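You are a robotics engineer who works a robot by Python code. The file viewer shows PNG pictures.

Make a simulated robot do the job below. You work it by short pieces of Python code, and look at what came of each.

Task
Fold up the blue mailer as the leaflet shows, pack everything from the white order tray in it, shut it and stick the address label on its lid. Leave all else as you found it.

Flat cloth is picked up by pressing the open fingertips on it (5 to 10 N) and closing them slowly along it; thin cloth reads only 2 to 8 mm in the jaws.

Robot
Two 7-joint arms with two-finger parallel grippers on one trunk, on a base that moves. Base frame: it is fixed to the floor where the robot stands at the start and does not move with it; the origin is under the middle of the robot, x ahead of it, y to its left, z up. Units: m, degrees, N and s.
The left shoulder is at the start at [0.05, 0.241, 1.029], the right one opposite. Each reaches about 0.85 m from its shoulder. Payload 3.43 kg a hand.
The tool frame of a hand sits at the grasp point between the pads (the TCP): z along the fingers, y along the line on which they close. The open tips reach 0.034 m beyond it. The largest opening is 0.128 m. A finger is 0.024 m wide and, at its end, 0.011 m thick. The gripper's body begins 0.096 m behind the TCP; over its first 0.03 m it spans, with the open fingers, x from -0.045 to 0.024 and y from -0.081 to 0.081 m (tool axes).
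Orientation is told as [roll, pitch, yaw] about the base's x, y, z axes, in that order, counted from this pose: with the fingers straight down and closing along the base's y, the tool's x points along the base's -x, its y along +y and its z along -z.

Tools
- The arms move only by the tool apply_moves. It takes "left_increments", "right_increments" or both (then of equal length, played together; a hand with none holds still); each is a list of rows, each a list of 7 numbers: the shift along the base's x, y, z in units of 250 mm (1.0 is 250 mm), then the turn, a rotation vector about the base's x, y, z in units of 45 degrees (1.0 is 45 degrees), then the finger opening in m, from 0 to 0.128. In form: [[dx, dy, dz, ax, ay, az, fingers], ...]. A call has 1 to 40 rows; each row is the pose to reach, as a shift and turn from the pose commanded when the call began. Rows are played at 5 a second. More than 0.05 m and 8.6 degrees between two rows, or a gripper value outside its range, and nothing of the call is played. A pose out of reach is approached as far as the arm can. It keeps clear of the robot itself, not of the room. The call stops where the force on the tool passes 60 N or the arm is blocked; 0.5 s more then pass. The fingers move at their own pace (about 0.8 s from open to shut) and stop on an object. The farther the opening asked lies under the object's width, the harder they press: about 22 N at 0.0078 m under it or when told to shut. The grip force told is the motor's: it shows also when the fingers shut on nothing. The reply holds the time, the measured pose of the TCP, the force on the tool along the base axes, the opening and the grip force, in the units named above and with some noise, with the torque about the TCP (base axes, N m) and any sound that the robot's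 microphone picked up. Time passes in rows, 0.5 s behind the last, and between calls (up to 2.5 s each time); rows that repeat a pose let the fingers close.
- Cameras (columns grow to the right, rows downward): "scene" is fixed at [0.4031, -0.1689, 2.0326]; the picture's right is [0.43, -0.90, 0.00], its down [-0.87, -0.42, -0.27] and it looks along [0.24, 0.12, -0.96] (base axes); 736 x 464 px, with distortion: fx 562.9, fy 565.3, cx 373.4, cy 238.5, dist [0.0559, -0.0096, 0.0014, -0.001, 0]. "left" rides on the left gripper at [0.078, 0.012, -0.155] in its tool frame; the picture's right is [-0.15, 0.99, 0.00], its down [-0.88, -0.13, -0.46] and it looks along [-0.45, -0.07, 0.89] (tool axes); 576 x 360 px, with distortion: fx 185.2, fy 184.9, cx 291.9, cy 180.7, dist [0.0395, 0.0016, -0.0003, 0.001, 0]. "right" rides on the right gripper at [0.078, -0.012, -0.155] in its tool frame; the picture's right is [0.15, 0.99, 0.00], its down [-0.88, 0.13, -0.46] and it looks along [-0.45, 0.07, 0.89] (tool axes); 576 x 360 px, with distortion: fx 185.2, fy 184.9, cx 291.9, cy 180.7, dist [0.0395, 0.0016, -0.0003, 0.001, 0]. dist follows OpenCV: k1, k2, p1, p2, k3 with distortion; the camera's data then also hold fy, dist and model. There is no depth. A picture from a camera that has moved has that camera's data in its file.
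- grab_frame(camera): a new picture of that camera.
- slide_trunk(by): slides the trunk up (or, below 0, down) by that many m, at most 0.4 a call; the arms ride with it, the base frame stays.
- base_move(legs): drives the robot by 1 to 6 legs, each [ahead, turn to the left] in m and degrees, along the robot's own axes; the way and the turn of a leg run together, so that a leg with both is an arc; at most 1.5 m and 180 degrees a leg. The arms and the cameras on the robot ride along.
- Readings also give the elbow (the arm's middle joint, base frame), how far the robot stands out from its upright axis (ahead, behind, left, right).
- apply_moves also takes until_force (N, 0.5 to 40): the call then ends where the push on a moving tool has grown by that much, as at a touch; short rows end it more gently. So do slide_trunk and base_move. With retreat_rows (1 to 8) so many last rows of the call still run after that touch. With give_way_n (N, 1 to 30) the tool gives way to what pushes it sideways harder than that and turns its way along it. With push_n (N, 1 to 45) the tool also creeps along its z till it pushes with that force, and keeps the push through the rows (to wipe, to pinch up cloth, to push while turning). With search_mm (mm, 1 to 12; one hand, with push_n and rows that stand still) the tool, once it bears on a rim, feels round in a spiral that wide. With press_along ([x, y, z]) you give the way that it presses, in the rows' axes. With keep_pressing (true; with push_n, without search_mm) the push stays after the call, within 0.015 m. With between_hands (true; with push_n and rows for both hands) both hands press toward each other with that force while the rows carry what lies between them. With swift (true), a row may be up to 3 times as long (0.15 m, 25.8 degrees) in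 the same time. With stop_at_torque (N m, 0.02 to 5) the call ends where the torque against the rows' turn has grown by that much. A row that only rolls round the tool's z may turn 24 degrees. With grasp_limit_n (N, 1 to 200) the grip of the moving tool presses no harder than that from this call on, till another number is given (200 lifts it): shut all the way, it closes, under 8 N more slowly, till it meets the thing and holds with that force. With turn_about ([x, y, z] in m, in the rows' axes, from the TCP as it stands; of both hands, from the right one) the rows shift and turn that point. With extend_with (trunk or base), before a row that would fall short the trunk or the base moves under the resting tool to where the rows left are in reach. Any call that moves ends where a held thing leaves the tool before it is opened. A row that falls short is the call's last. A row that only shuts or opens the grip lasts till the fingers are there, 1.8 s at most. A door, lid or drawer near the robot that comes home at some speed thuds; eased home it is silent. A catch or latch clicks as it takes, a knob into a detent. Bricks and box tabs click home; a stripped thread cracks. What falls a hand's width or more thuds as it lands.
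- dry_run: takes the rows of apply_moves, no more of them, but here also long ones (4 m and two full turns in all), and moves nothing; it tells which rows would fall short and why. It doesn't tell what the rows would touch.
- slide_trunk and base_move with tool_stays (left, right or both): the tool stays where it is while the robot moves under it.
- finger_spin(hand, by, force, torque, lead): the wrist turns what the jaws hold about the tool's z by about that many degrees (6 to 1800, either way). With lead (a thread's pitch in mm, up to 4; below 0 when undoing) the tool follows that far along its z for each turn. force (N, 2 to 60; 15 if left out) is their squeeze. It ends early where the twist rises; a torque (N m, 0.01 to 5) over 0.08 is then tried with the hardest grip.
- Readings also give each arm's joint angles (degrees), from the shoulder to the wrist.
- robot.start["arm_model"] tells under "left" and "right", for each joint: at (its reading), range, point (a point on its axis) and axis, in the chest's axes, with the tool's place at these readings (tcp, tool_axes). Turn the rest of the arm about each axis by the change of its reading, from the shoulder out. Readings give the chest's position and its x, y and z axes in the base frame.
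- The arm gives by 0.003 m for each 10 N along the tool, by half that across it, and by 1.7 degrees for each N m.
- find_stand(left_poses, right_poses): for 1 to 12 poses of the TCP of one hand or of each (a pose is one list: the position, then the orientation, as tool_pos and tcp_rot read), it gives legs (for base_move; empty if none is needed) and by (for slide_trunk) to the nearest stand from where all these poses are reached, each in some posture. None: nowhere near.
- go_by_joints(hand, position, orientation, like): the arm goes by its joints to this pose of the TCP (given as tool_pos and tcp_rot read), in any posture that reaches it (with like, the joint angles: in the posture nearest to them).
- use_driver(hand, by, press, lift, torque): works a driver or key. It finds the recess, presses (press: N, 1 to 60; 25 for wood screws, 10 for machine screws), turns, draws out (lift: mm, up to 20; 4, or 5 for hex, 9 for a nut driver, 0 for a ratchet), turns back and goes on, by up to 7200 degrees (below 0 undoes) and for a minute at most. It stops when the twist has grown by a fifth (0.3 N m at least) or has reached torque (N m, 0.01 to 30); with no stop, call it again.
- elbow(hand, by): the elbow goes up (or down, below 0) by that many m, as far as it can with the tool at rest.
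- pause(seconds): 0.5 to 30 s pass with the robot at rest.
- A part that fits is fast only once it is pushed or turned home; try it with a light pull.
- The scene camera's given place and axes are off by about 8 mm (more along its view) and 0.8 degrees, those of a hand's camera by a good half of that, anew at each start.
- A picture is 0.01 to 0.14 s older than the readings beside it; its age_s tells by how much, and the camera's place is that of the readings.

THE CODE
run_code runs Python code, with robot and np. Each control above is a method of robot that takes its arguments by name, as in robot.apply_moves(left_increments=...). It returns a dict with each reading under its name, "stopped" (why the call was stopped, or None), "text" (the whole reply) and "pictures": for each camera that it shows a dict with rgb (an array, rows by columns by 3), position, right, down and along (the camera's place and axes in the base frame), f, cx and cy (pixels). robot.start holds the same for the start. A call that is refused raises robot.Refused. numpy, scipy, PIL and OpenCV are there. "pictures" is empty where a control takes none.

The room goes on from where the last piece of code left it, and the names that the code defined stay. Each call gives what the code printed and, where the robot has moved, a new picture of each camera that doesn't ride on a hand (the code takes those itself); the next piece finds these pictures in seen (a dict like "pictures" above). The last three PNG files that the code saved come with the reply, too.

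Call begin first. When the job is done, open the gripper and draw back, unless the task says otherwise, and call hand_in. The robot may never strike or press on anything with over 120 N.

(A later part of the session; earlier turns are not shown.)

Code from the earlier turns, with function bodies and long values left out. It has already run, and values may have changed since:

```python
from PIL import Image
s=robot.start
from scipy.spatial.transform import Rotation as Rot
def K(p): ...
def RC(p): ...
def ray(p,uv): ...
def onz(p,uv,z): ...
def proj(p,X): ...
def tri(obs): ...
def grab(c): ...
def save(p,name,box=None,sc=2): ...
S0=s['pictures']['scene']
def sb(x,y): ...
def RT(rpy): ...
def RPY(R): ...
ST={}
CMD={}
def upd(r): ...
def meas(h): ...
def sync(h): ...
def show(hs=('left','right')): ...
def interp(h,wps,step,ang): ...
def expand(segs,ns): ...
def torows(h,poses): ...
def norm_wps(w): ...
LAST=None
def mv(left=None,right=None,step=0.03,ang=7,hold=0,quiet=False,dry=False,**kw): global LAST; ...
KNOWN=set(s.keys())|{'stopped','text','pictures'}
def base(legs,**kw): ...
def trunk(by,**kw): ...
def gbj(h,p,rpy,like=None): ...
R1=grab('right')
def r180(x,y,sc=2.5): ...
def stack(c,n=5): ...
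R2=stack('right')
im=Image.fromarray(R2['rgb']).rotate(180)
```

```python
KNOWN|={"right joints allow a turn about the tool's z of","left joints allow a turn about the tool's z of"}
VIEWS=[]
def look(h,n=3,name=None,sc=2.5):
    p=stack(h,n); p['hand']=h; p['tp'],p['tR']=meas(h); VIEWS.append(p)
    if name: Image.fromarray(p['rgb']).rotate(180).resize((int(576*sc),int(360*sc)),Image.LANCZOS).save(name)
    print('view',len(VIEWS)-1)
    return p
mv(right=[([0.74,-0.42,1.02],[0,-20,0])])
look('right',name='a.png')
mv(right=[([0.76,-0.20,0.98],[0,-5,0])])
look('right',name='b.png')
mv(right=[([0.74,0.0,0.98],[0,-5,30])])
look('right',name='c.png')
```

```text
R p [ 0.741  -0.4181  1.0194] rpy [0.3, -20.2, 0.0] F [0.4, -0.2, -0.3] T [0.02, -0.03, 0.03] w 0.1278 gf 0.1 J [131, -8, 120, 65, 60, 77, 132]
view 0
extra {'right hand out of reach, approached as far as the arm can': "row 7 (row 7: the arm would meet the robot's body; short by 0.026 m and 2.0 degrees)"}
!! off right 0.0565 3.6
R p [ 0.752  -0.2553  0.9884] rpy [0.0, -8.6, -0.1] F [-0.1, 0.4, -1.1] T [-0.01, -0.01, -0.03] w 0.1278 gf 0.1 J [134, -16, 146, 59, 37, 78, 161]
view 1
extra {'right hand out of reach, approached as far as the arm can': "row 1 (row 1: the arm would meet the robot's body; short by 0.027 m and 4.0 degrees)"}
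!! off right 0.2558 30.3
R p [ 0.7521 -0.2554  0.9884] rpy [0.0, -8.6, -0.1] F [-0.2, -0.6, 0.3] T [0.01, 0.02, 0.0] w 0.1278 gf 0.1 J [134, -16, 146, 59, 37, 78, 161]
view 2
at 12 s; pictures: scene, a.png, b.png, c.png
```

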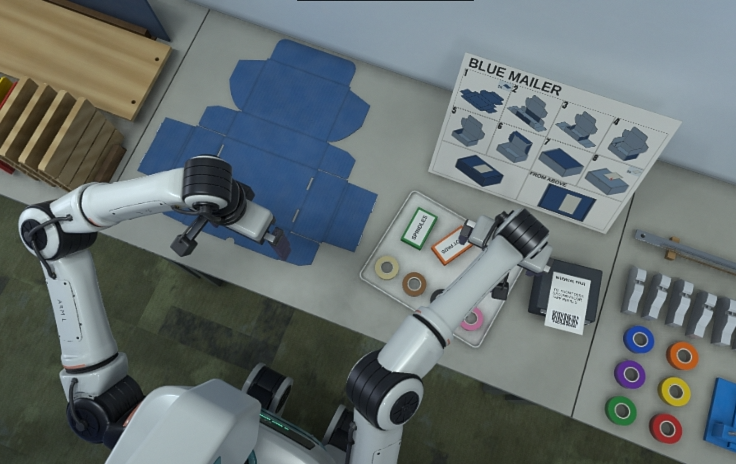

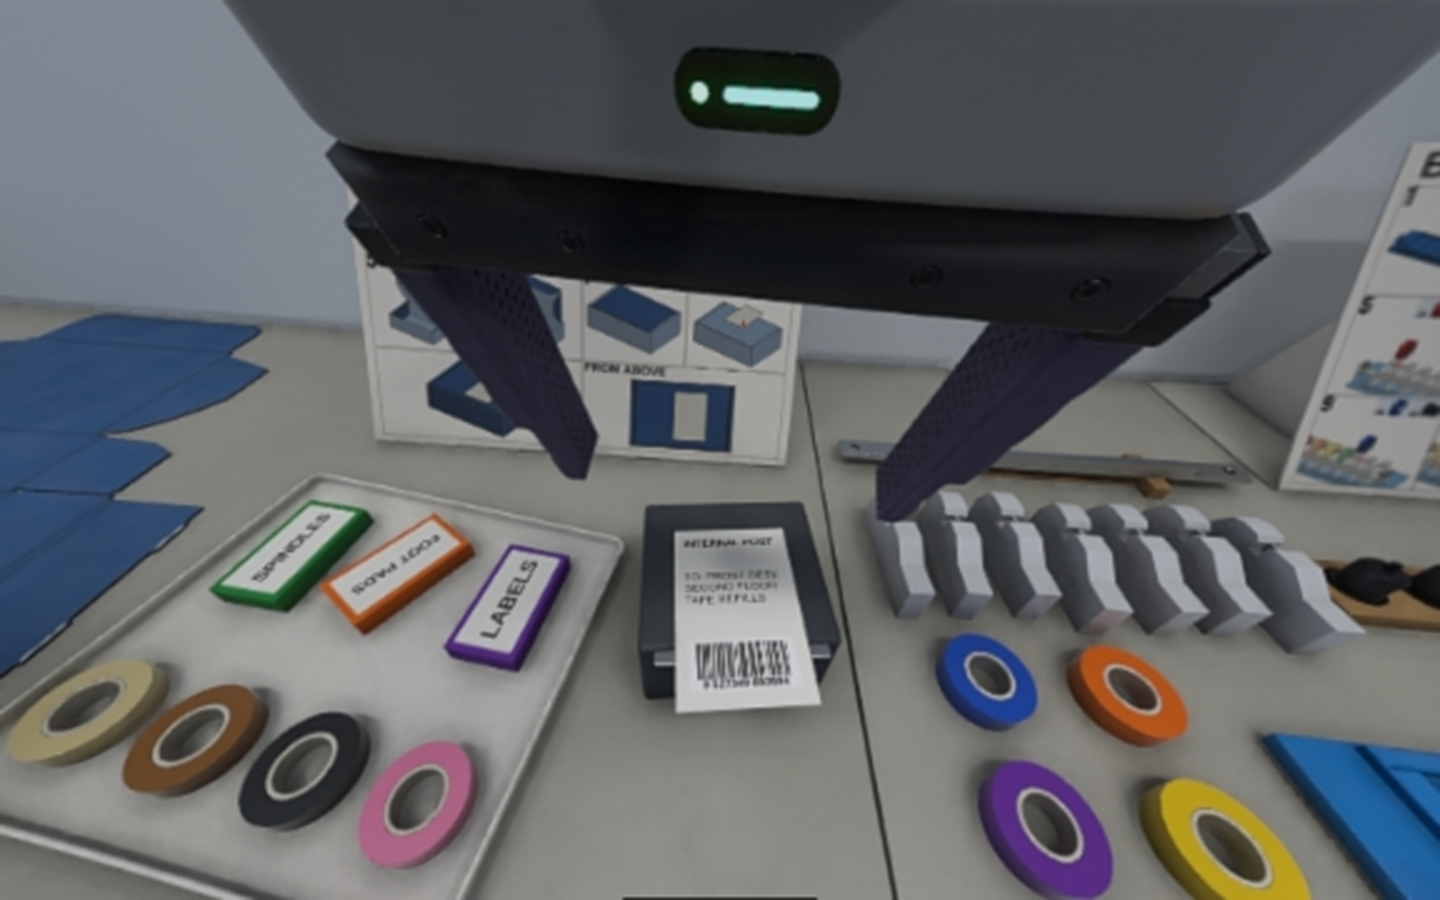

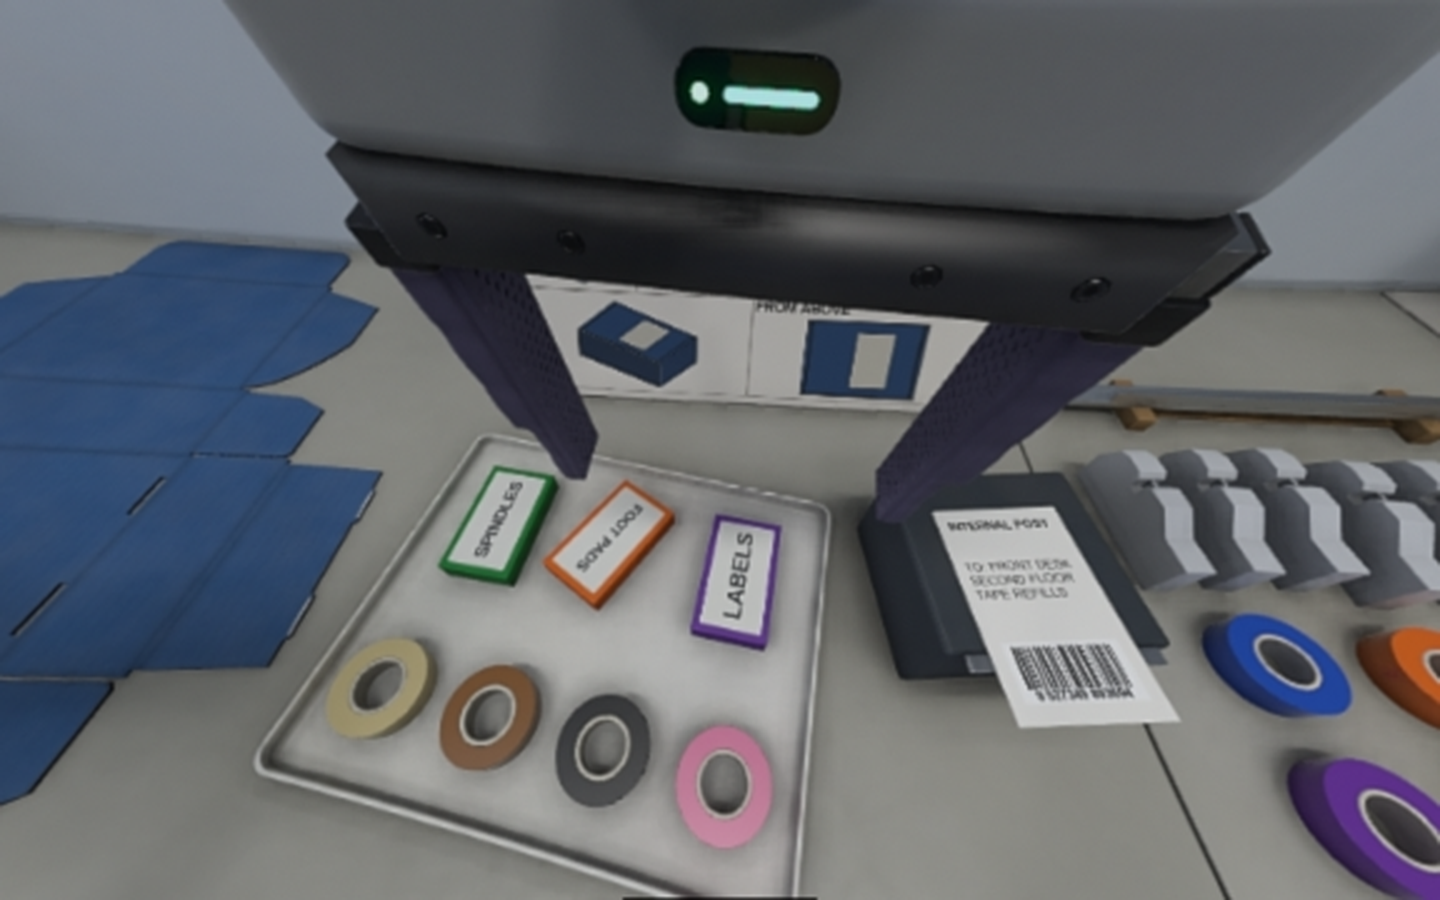

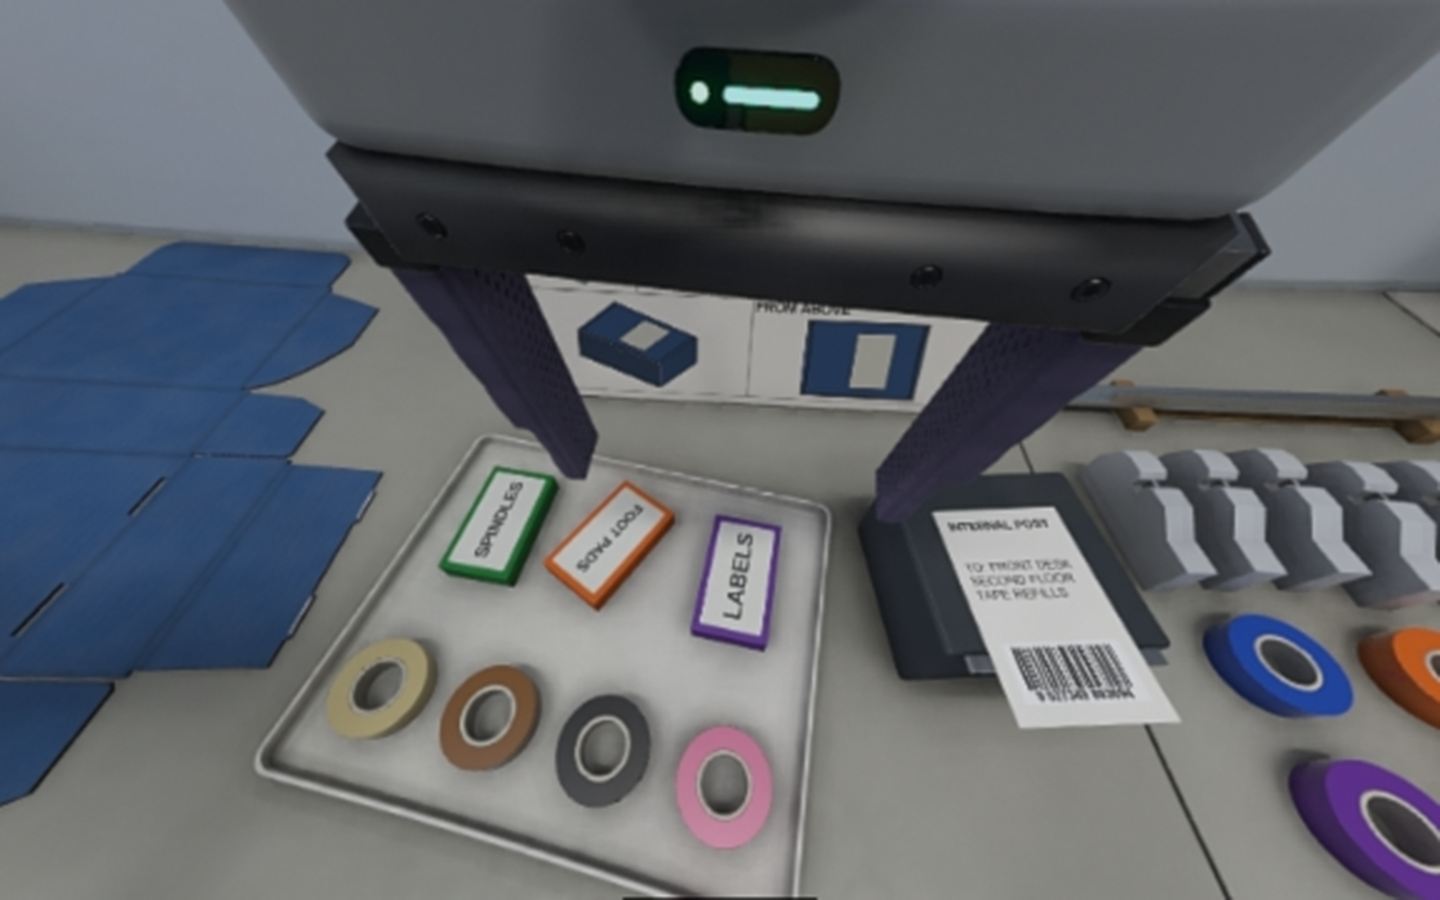

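```python
sync('right')
AM=s['arm_model']
def chest(): return np.array(ST['chest position'],float),np.array(ST['chest axes'],float).T
def fk(h,q,ch=None):
    m=AM[h]; T=np.eye(4); P=[];A=[]
    for i in range(7):
        a=np.array(m['axis'][i]);a=a/np.linalg.norm(a);pt=np.array(m['point'][i])
        P.append(T[:3,:3]@pt+T[:3,3]);A.append(T[:3,:3]@a)
        Rr=Rot.from_rotvec(a*np.radians(q[i]-m['at'][i])).as_matrix()
        M=np.eye(4);M[:3,:3]=Rr;M[:3,3]=pt-Rr@pt;T=T@M
    p=T[:3,:3]@m['tcp']+T[:3,3];R=T[:3,:3]@np.array(m['tool_axes']).T
    c,C=ch or chest()
    return c+C@p,C@R,c+np.array(P)@C.T,np.array(A)@C.T
for h in('left','right'):
    p,R,P,A=fk(h,ST[h+'_joint angles']); print(p,meas(h)[0],RPY(R),P[3],ST[h+'_elbow'])
print(chest())
def ik(h,p,R,q0,ch=None,it=100):
    if np.ndim(R)==1:R=RT(R)
    q=np.array(q0,float);lo,hi=np.array(AM[h]['range']).T
    for _ in range(it):
        pp,RR,P,A=fk(h,q,ch)
        e=np.r_[p-pp,0.3*Rot.from_matrix(R@RR.T).as_rotvec()]
        if np.linalg.norm(e)<3e-4: return q,True
        J=np.vstack([np.cross(A,pp-P).T,0.3*A.T])
        w=np.ones(7)
        for k in range(2):
            Jw=J*w; dq=w*(Jw.T@np.linalg.solve(Jw@Jw.T+1e-4*np.eye(6),e))
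            w=np.where(((q<=lo+1e-6)&(dq<0))|((q>=hi-1e-6)&(dq>0)),0,w)
        dq=np.degrees(dq); dq*=min(1,15/np.abs(dq).max()) if np.abs(dq).max()>0 else 0
        q=np.clip(q+dq,lo,hi)
    return q,False
def iks(h,p,R,n=40,ch=None,seed=0):
    rng=np.random.default_rng(seed);lo,hi=np.array(AM[h]['range']).T;out=[]
    for _ in range(n):
        q,ok=ik(h,np.array(p,float),R,rng.uniform(lo,hi),ch,60)
        if ok: out.append((min((q-lo).min(),(hi-q).min()),q))
    out.sort(key=lambda x:-x[0]);return out
for m,q in iks('right',[0.74,0.0,0.98],[0,-5,30])[:15]: print(round(m),q.round(),fk('right',q)[2][3])
```

```text
[0.5623 0.1608 1.0829] [0.5629 0.1608 1.0822] [-0.0316  0.0433 -0.0416] [0.4266 0.3915 1.1817] [0.4268, 0.3909, 1.182]
[ 0.7521 -0.255   0.9896] [ 0.7521 -0.2554  0.9884] [ 0.0574 -8.5991 -0.2064] [ 0.4289 -0.169   1.2272] [0.4265, -0.168, 1.2272]
(array([ 0.1522, -0.0005,  1.0282]), array([[ 1.    ,  0.0017,  0.    ],
       [-0.0017,  1.    ,  0.    ],
       [ 0.    ,  0.    ,  1.    ]]))
13 [ 118.  -10. -122.   30.  134.  -93.    5.] [ 0.4729 -0.1698  1.1616]
12 [ 120.  -11. -128.   30.  141.  -91.    4.] [ 0.4693 -0.1654  1.1664]
10 [ 105.   -9.  -73.   30.   84. -105.   10.] [ 0.4934 -0.1763  1.1128]
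5 [ 101.  -11.  -57.   30.   67. -110.    9.] [ 0.4958 -0.1689  1.0969]
2 [ 107.   -8.  -81.   30.  -88.  103. -170.] [ 0.4913 -0.1782  1.1211]
2 [ 104.   -9.  -68.   30. -101.  107. -170.] [ 0.4945 -0.1752  1.108 ]
2 [ 109.   -8.  -88.   30.  -81.  101. -170.] [ 0.489  -0.179   1.1285]
0 [ 123.  -15. -147.   30.  160.  -89.   -1.] [ 0.459  -0.1505  1.1766]
at 12 s; pictures: none, as the robot has not moved
```

```python
_mv=mv
class Short(Exception): pass
def mv(left=None,right=None,**kw):
    r=_mv(left=left,right=right,**kw)
    if not kw.get('dry'):
        bad=[k for k in r if 'out of reach' in k]
        if bad:
            for h in('left','right'):
                if any(k.startswith(h) for k in bad): sync(h)
            raise Short(str(bad))
    return r
def mirror(q): # left<->right guess
    return [q[0],q[1],-q[2],q[3],-q[4],q[5],-q[6]]
gbj('right',[0.565,-0.20,1.08],[0,0,0],like=mirror([124,33,-83,88,-60,110,-117]))
base([[-0.12,0],[0,57],[0.29,0],[0,-52.4]])
show()
```

```text
Traceback (most recent call last):
  File "code12", line 15, in <module>
    gbj('right',[0.565,-0.20,1.08],[0,0,0],like=mirror([124,33,-83,88,-60,110,-117]))
    ~~~^^^^^^^^^^^^^^^^^^^^^^^^^^^^^^^^^^^^^^^^^^^^^^^^^^^^^^^^^^^^^^^^^^^^^^^^^^^^^^
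  File "code6", line 63, in gbj
    r=robot.go_by_joints(hand=h,position=list(map(float,p)),orientation=list(map(float,rpy)),**kw); upd(r); sync(h); print(r['stopped']); show([h]); return r
Refused: it found no way there; nothing moved
at 12 s; pictures: scene
```

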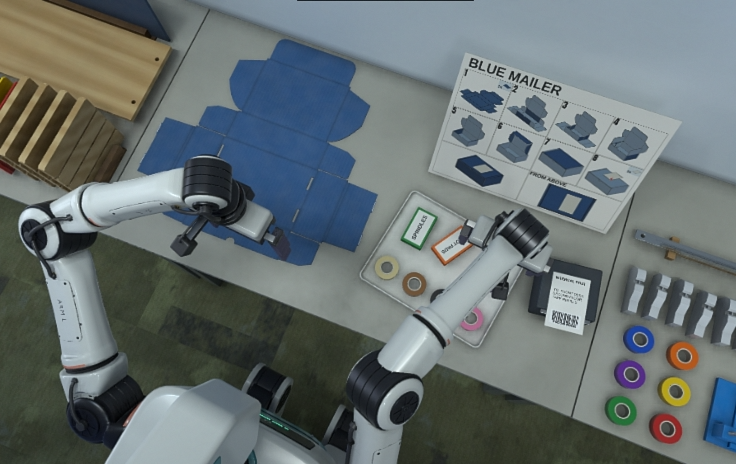

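```python
def elbow(h,by):
    r=robot.elbow(hand=h,by=by); upd(r); print(r['stopped'],r[h+'_elbow'],{k:v for k,v in r.items() if k not in KNOWN}); show([h]); return r
mv(right=[([0.70,-0.36,1.02],[0,-12,0])])
elbow('right',-0.08)
```

```text
!! off right 0.0058 0.4
R p [ 0.7002 -0.3542  1.0206] rpy [0.0, -11.6, -0.1] F [-0.1, 0.8, -0.7] T [0.03, -0.01, 0.01] w 0.1278 gf 0.1 J [140, -14, 132, 72, 45, 78, 141]
None [0.4121, -0.1768, 1.2485] {'right hand out of reach, approached as far as the arm can': 'row 1'}
R p [ 0.7002 -0.354   1.0209] rpy [0.2, -11.7, -0.1] F [-0.1, -0.4, 0.1] T [0.02, -0.03, 0.0] w 0.1278 gf 0.1 J [138, -15, 130, 72, 47, 78, 140]
at 15 s; pictures: scene
```

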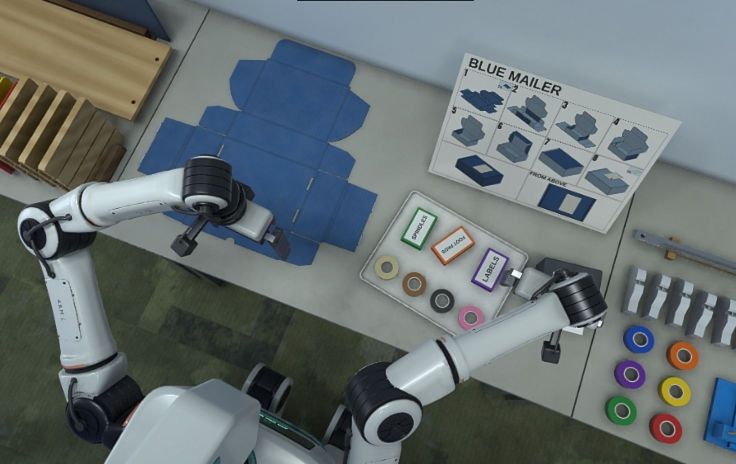

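```python
sync('right')
def family(h,p,R,q0,ch=None,n=60,dq=4):
    if np.ndim(R)==1:R=RT(R)
    q,ok=ik(h,np.array(p,float),R,q0,ch); out=[q]
    if not ok: return []
    lo,hi=np.array(AM[h]['range']).T
    for sg in(1,-1):
        qq=q.copy();prev=None;lst=[]
        for i in range(n):
            pp,RR,P,A=fk(h,qq,ch);J=np.vstack([np.cross(A,pp-P).T,A.T]);v=np.linalg.svd(J)[2][-1]
            if prev is None: v=v*sg*np.sign(v[2])
            elif v@prev<0: v=-v
            prev=v;q2=qq+v*dq
            if (q2<lo).any() or (q2>hi).any():break
            qq,ok=ik(h,np.array(p,float),R,q2,ch)
            if not ok:break
            lst.append(qq)
        out=out+lst if sg==1 else lst[::-1]+out
    return out
F=family('right',[0.66,-0.36,1.04],[0,-12,0],ST['right_joint angles'])
for q in F[::3]: print(q.round(),fk('right',q)[2][3])
```

```text
[136. -23. 114.  81.  58.  87. 129.] [ 0.4112 -0.1383  1.2348]
[140. -21. 121.  81.  52.  83. 132.] [ 0.398  -0.1487  1.2522]
[145. -18. 129.  81.  46.  79. 135.] [ 0.3849 -0.1618  1.268 ]
[148. -14. 136.  81.  39.  75. 139.] [ 0.3723 -0.1776  1.2818]
[152. -11. 142.  81.  32.  73. 144.] [ 0.3603 -0.1956  1.2933]
at 15 s; pictures: none, as the robot has not moved
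```

```python
qL=ST['left_joint angles']
p,R,P,A=fk('right',qL); print(p,RPY(R),P[3])
for m,q in iks('right',[0.62,-0.25,1.06],[0,0,0],60)[:25]: print(round(m),q.round(),fk('right',q)[2][3])
```

```text
[ 0.561  -0.1628  1.0826] [ 0.0137  0.0243 -0.2155] [ 0.425  -0.3938  1.1828]
18 [ 145.   33. -128.   79.  -47.   97. -147.] [ 0.3637 -0.3982  1.2437]
16 [ 143.   34. -125.   79.  131.  -99.   34.] [ 0.3687 -0.4035  1.2357]
12 [ 138.   37. -115.   79.  125. -103.   38.] [ 0.3809 -0.4139  1.2161]
11 [ 137.   37. -114.   79.  -55.  104. -142.] [ 0.3821 -0.4145  1.2143]
11 [ 136.   38. -112.   79.  124. -104.   38.] [ 0.3844 -0.4159  1.2106]
10 [ 135.   38. -111.   79.  123. -105.   39.] [ 0.3865 -0.4171  1.2073]
4 [ 127.   40.  -97.   79.  115. -111.   43.] [ 0.4046 -0.4236  1.1786]
0 [154. -23. 147.  79.  32.  89. 155.] [ 0.3439 -0.132   1.2837]
0 [ 154.  -23.  147.   79. -148.  -89.  -25.] [ 0.3437 -0.132   1.2838]
0 [ 154.  -23.  147.   79. -148.  -89.  -25.] [ 0.3439 -0.1318  1.2837]
0 [154. -23. 147.  79.  32.  89. 155.] [ 0.344  -0.1316  1.2835]
0 [154. -23. 146.  79.  32.  89. 155.] [ 0.3442 -0.1312  1.2832]
0 [154. -23. 147.  79.  32.  89. 155.] [ 0.3436 -0.1325  1.2841]
0 [154. -23. 147.  79.  32.  89. 155.] [ 0.3436 -0.1325  1.2841]
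0 [154. -23. 147.  79.  32.  89. 155.] [ 0.3436 -0.1326  1.2842]
0 [154. -23. 146.  79.  32.  89. 155.] [ 0.3443 -0.1309  1.283 ]
0 [154. -23. 146.  79.  32.  89. 155.] [ 0.3444 -0.1308  1.2829]
0 [ 154.  -23.  146.   79. -148.  -89.  -25.] [ 0.3444 -0.1307  1.2829]
0 [ -34.  147.   51.   79.  -47.   97. -147.] [ 0.3632 -0.3975  1.2446]
0 [ 122.   40.  -89.   79.  -69.  115. -136.] [ 0.4147 -0.4243  1.1626]
0 [-34. 147.  51.  79. 133. -97.  33.] [ 0.3632 -0.3975  1.2446]
0 [-34. 147.  51.  79. 133. -97.  33.] [ 0.3632 -0.3975  1.2446]
0 [ 122.   40.  -89.   79.  111. -115.   44.] [ 0.4147 -0.4243  1.1626]
0 [ -58.  140.   91.   79.  111. -115.   44.] [ 0.4147 -0.4243  1.1626]
0 [-34. 147.  51.  79. 133. -97.  33.] [ 0.3632 -0.3975  1.2447]
at 15 s; pictures: none, as the robot has not moved
```

```python
mv(right=[([0.68,-0.45,1.12],[0,-25,0])])
base([[-0.15,0]])
for like in([137,37,-114,79,-55,104,-142],[136,38,-112,79,124,-104,38]):
    try:
        gbj('right',[0.50,-0.40,1.12],[0,-20,0],like=like); break
    except robot.Refused as e: print(e)
```

```text
R p [ 0.6795 -0.4482  1.1183] rpy [0.0, -25.0, 0.1] F [0.6, 0.2, 0.3] T [0.0, 0.06, 0.03] w 0.1278 gf 0.1 J [147, -5, 122, 68, 49, 79, 130]
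None [0.0015, 0.0048, -0.3] [0.555, 0.28, 0.459, 0.53]
it found no way there; nothing moved
it found no way there; nothing moved
at 18 s; pictures: scene
```

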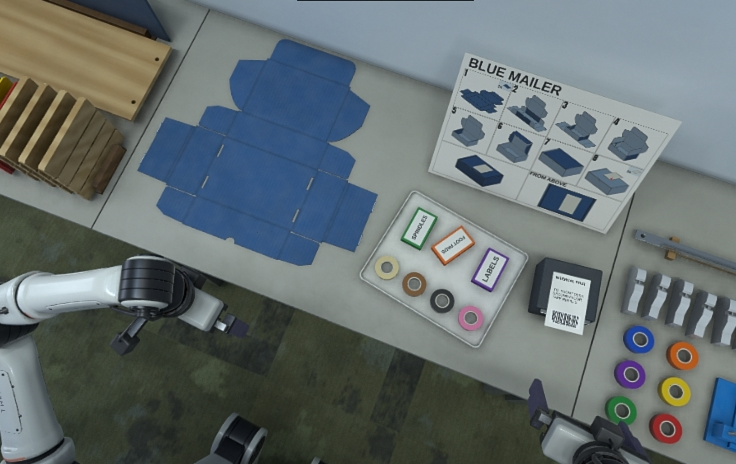

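```python
def goq(h,q):
    p,R,P,A=fk(h,q); return gbj(h,p,R,like=q)
path=[[125,15,100,40,30,40,90],[110,30,60,20,0,15,40],[110,30,-20,20,0,15,-20],[115,30,-90,25,-20,30,-80],[130,35,-110,55,-45,70,-130],[137,37,-114,82,-55,100,-135]]
for q in path:
    p,R,P,A=fk('right',q); print(p,RPY(R))
for q in path: goq('right',q)
```

```text
[ 0.528  -0.7828  1.1884] [-65.0412  22.8077  27.2781]
[ 0.5537 -0.8199  1.3424] [ 119.6969   30.4222 -142.4063]
[ 0.6545 -0.5703  1.4908] [-155.5057  -30.6757  115.2982]
[ 0.7815 -0.3367  1.328 ] [127.8708  68.2814 -30.6677]
[ 0.6422 -0.2117  1.1524] [ 45.6615  -9.476  -34.9746]
[ 0.4694 -0.2334  1.0515] [ 1.3098 -1.2818 -4.5538]
None
R p [ 0.528  -0.7834  1.188 ] rpy [-65.1, 22.8, 27.1] F [-0.7, 0.3, 0.0] T [-0.02, -0.01, 0.0] w 0.1278 gf 0.0 J [125, 16, 101, 39, 28, 40, 91]
None
R p [ 0.5531 -0.8199  1.342 ] rpy [119.5, 30.2, -142.6] F [0.2, 0.9, -0.5] T [0.02, 0.01, 0.01] w 0.1278 gf 0.0 J [118, 30, 96, 17, -56, 19, 56]
None
R p [ 0.6537 -0.5703  1.4873] rpy [-155.5, -30.6, 115.3] F [-0.6, -0.8, -0.2] T [0.01, 0.01, -0.04] w 0.1278 gf 0.1 J [108, 30, -16, 23, -6, 14, -17]
None
R p [ 0.78   -0.3342  1.3286] rpy [127.7, 68.2, -30.9] F [-0.4, -0.2, -0.7] T [-0.02, -0.04, -0.02] w 0.1278 gf 0.1 J [114, 30, -84, 24, -27, 31, -78]
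None
R p [ 0.6418 -0.2103  1.15  ] rpy [45.8, -9.5, -34.8] F [-1.1, -0.4, 0.9] T [-0.02, -0.04, 0.01] w 0.1278 gf 0.1 J [128, 36, -105, 56, -49, 71, -129]
None
R p [ 0.4685 -0.2352  1.0513] rpy [1.3, -1.5, -4.4] F [-1.0, 0.4, 0.4] T [0.0, 0.02, 0.02] w 0.1278 gf 0.1 J [138, 37, -115, 82, -55, 100, -135]
at 33 s; pictures: scene
```

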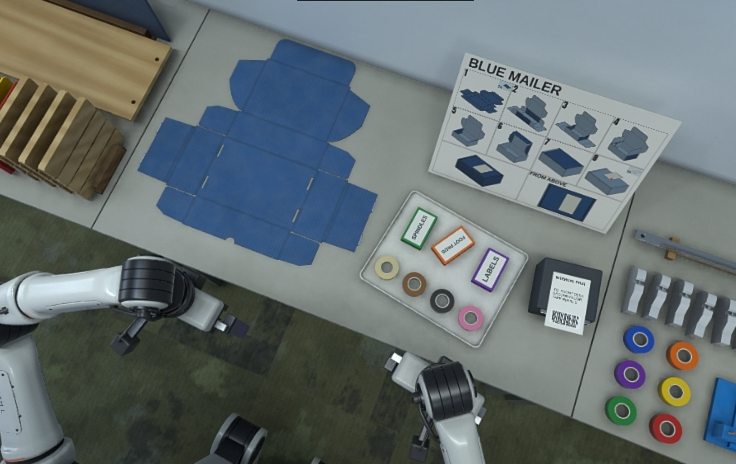

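```python
base([[0,53],[0.295,0],[0,-48.1]])
show()
trunk(0.08)
look('left',name='a.png'); look('right',name='b.png')
```

```text
None [0.1765, 0.2413, 4.8] [0.512, 0.28, 0.459, 0.485]
L p [0.5736 0.433  1.0817] rpy [0.0, -0.1, 4.7] F [-0.6, 0.3, -0.9] T [0.02, 0.01, -0.01] w 0.1279 gf 0.1 J [124, 33, -83, 88, -60, 115, -117]
R p [0.6649 0.0452 1.0524] rpy [1.4, -1.4, 0.5] F [0.5, 0.1, 0.0] T [0.0, -0.01, -0.04] w 0.1278 gf 0.0 J [139, 37, -116, 82, -54, 99, -136]
None [0.179, 0.2376, 1.1089] [-0.281, 0.12]
view 3
view 4
at 41 s; pictures: scene, a.png, b.png
```

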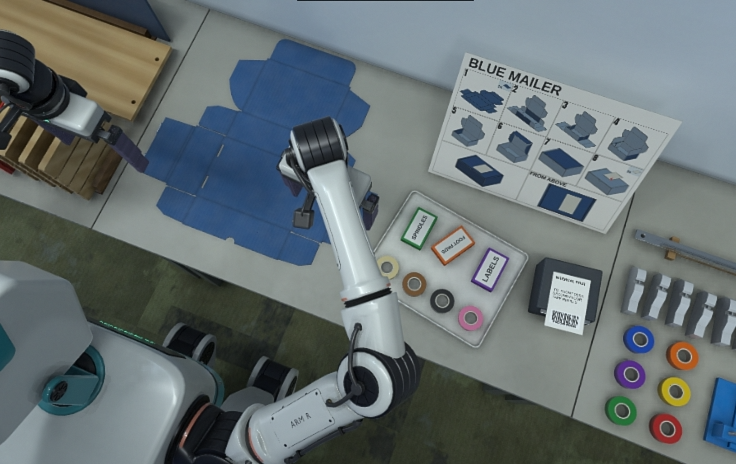

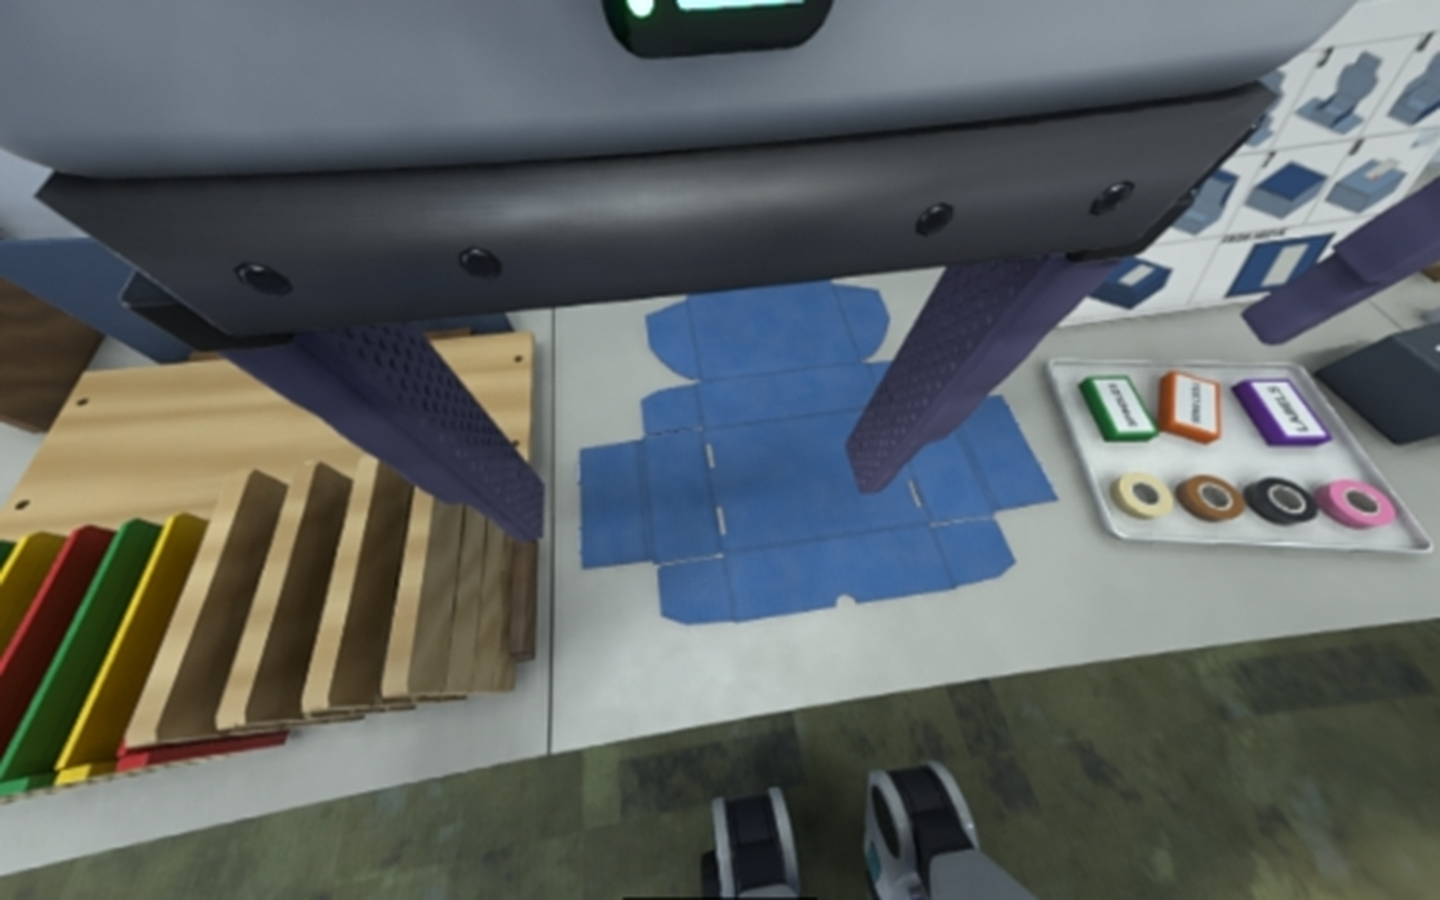

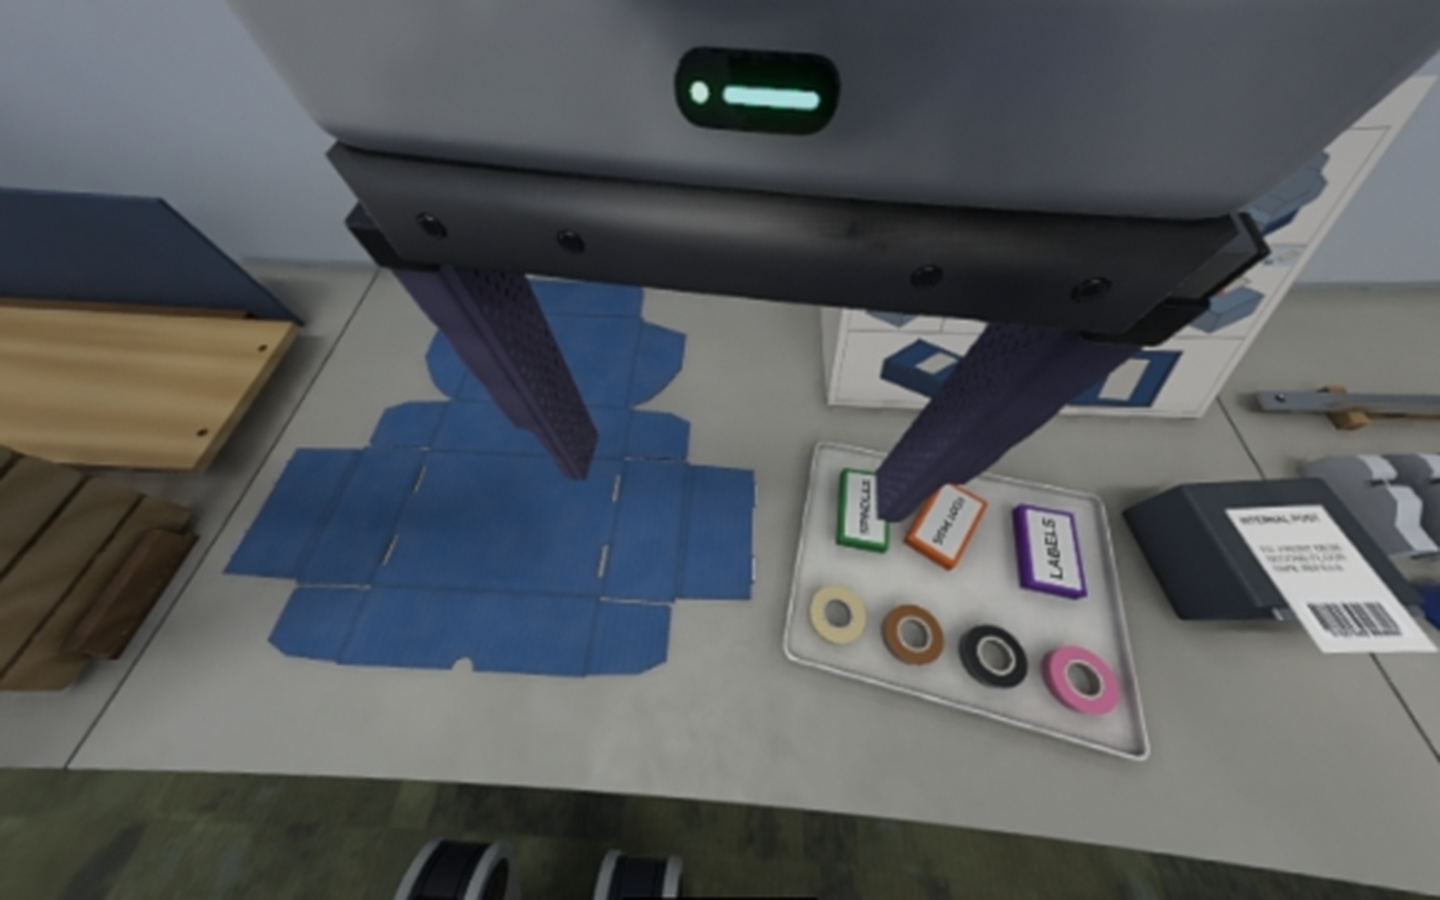

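```python
Y0=4.7
mv(left=[([0.58,0.46,1.05],[0,0,Y0],0.128)],right=[([0.56,0.02,0.90],[0,0,Y0],0.0)],step=0.04)
mv(right=[([0.56,0.02,0.87],None,0.0)],hold=3)
look('right',name='a.png')
r=mv(right=[([0.56,0.02,0.81],None,0.0)],step=0.003,until_force=3)
print(r['text'])
```

```text
!! off right 0.0044 0.3
L p [0.5795 0.4571 1.0505] rpy [0.0, -0.1, 4.7] F [-0.4, -0.5, -0.2] T [-0.01, 0.02, -0.01] w 0.1279 gf 0.1 J [123, 42, -100, 103, -63, 97, -120]
R p [0.5588 0.0236 0.9023] rpy [0.0, -0.1, 4.4] F [-0.9, 0.0, -0.1] T [-0.01, 0.01, 0.01] w 0.0 gf 17.0 J [126, 57, -126, 126, -77, 76, -118]
extra {'left_mean force': [-0.13, -0.06, 0.07], 'right_mean force': [-0.08, 0.18, -0.6]}
R p [0.5614 0.0221 0.8715] rpy [0.0, -0.2, 4.8] F [0.4, 0.7, 0.2] T [0.02, -0.01, 0.03] w 0.0 gf 17.5 J [120, 57, -125, 126, -82, 74, -118]
view 5
extra {'stopped in row 14 (right hand)': "the force on the tool changed by as much as was asked; the commanded pose now lies on the row's line, as far along as the tool got"}
STOPPED: stopped in row 14 (right hand): the force on the tool changed by as much as was asked; the commanded pose now lies on the row's line, as far along as the tool got
R p [0.5612 0.0201 0.8332] rpy [-0.1, -0.2, 4.8] F [-0.5, -0.3, 0.8] T [0.01, 0.04, -0.02] w 0.0 gf 17.4 J [112, 58, -123, 126, -89, 71, -116]
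clock: 47.2
left_tool_pos: [0.5794, 0.4575, 1.0501]
left_tcp_rot: [0.0, -0.1, 4.7]
left_force: [0.7, -0.6, 0.1]
left_wrist_torque: [0.03, 0.0, 0.01]
left_width: 0.1279
left_finger_force: 0.0
left_joint angles: [123.3, 42.4, -99.7, 102.8, -63.3, 97.4, -119.9]
left_elbow: [0.3969, 0.6887, 1.2393]
right_tool_pos: [0.5612, 0.0201, 0.8332]
right_tcp_rot: [-0.1, -0.2, 4.8]
right_force: [-0.5, -0.3, 0.8]
right_wrist_torque: [0.01, 0.04, -0.02]
right_width: 0.0
right_finger_force: 17.4
right_joint angles: [111.7, 58.0, -123.4, 125.5, -89.2, 71.4, -116.2]
right_elbow: [0.4386, -0.2401, 1.1651]
right joints allow a turn about the tool's z of: [290.0, -50.0]
trunk travel left (down, up): [-0.28, 0.121]
robot x, y, heading: [0.1765, 0.2413, 4.8]
stands out: [0.464, 0.28, 0.501, 0.564]
chest position: [0.1777, 0.2386, 1.1092]
chest axes: [[0.9967, 0.0813, 0.0001], [-0.0813, 0.9967, 0.0], [-0.0001, 0.0, 1.0]]
stopped in row 14 (right hand): the force on the tool changed by as much as was asked; the commanded pose now lies on the row's line, as far along as the tool got
at 47 s; pictures: scene, a.png
```

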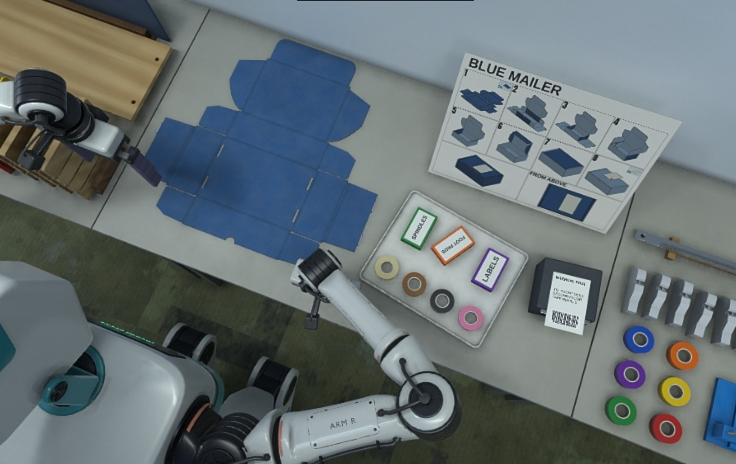

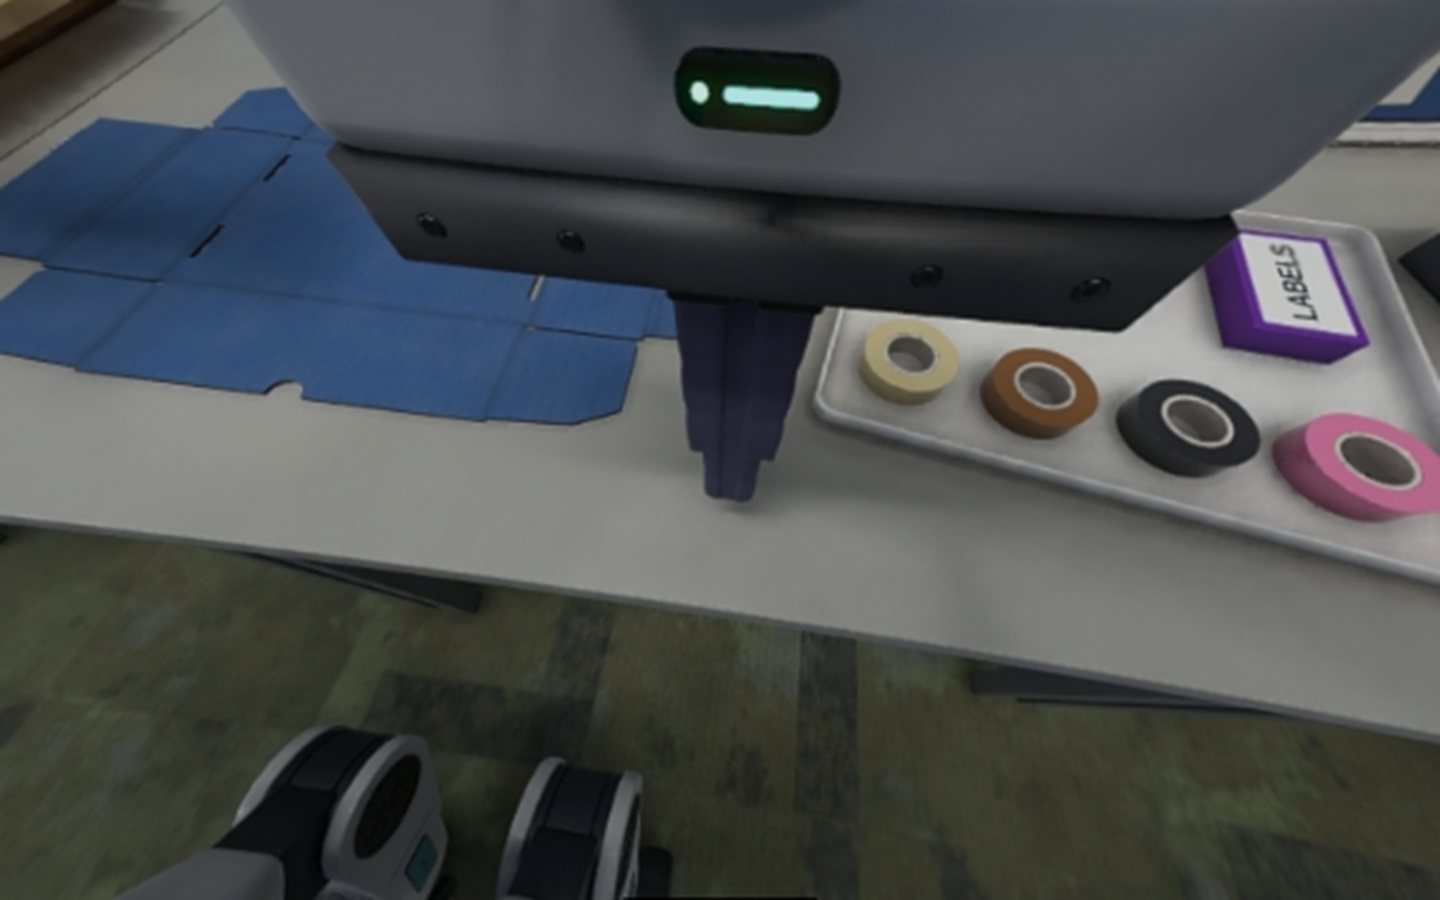

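```python
KNOWN|={'left_mean force','right_mean force'}
def Fm(h): return np.array(LAST.get(h+'_mean force',ST[h+'_force']))
p=CMD['right'][0].copy()
for dz in (0.001,0,-0.001,-0.002):
    mv(right=[(p+[0,0,dz],None,0.0)],hold=3,quiet=True); print(dz,CMD['right'][0][2],meas('right')[0],Fm('right'))
mv(right=[([0.56,0.02,0.90],None,0.128)])
mv(left=[([0.56,0.55,1.08],[0,0,Y0],0.128)],quiet=True)
for pos,o in [([0.68,0.10,0.95],[0,0,Y0]),([0.78,0.22,0.97],[0,-10,Y0+25]),([0.72,0.20,0.95],[10,0,Y0-35]),([0.72,0.10,0.92],[0,-30,Y0+60])]:
    mv(right=[(pos,o)],hold=2); look('right',name='v%d.png'%len(VIEWS))
mv(right=[([0.62,-0.05,1.0],[0,0,Y0])])
```

```text
0.001 0.8342 [0.5595 0.0195 0.8358] [ 0.15  0.2  -0.03]
0 0.8332 [0.5589 0.0198 0.8344] [0.11 0.15 0.08]
-0.001 0.8322 [0.559  0.0198 0.8339] [-0.02  0.15  1.24]
-0.002 0.8312 [0.559  0.0198 0.8339] [-0.16 -0.62  5.15]
R p [0.5586 0.0189 0.9023] rpy [0.0, 0.0, 5.0] F [0.0, 0.1, -0.2] T [-0.01, 0.03, 0.0] w 0.1282 gf 1.8 J [119, 60, -117, 126, -80, 81, -118]
R p [0.6786 0.0991 0.9525] rpy [0.0, 0.1, 4.9] F [-0.5, 0.0, -0.7] T [-0.01, 0.01, -0.01] w 0.1282 gf 0.0 J [115, 35, -111, 92, -70, 84, -128]
view 6
R p [0.7769 0.2207 0.9718] rpy [0.1, -9.7, 30.0] F [-1.0, 0.3, -1.0] T [0.01, -0.04, 0.03] w 0.1282 gf 0.1 J [109, 12, -105, 62, -72, 80, -158]
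view 7
R p [0.7172 0.1985 0.9509] rpy [10.2, 0.1, -30.4] F [0.1, -0.6, 0.9] T [0.0, 0.01, 0.0] w 0.1282 gf 0.0 J [113, 24, -110, 83, -68, 72, -91]
view 8
extra {'right hand out of reach, approached as far as the arm can': 'row 12 (row 12: joint 7 at its end (1 is at the shoulder); short by 0.003 m and 3.0 degrees)'}
!! off right 0.0172 16.8
R p [0.7183 0.1158 0.9266] rpy [5.9, -26.8, 46.2] F [0.3, -0.3, -0.4] T [-0.01, -0.02, -0.01] w 0.1282 gf 0.1 J [84, 51, -78, 102, -90, 71, -173]
Traceback (most recent call last):
  File "code20", line 10, in <module>
    mv(right=[(pos,o)],hold=2); look('right',name='v%d.png'%len(VIEWS))
    ~~^^^^^^^^^^^^^^^^^^^^^^^^
  File "code12", line 11, in mv
    raise Short(str(bad))
Short: ['right hand out of reach, approached as far as the arm can']
at 62 s; pictures: scene, v6.png, v7.png, v8.png
```

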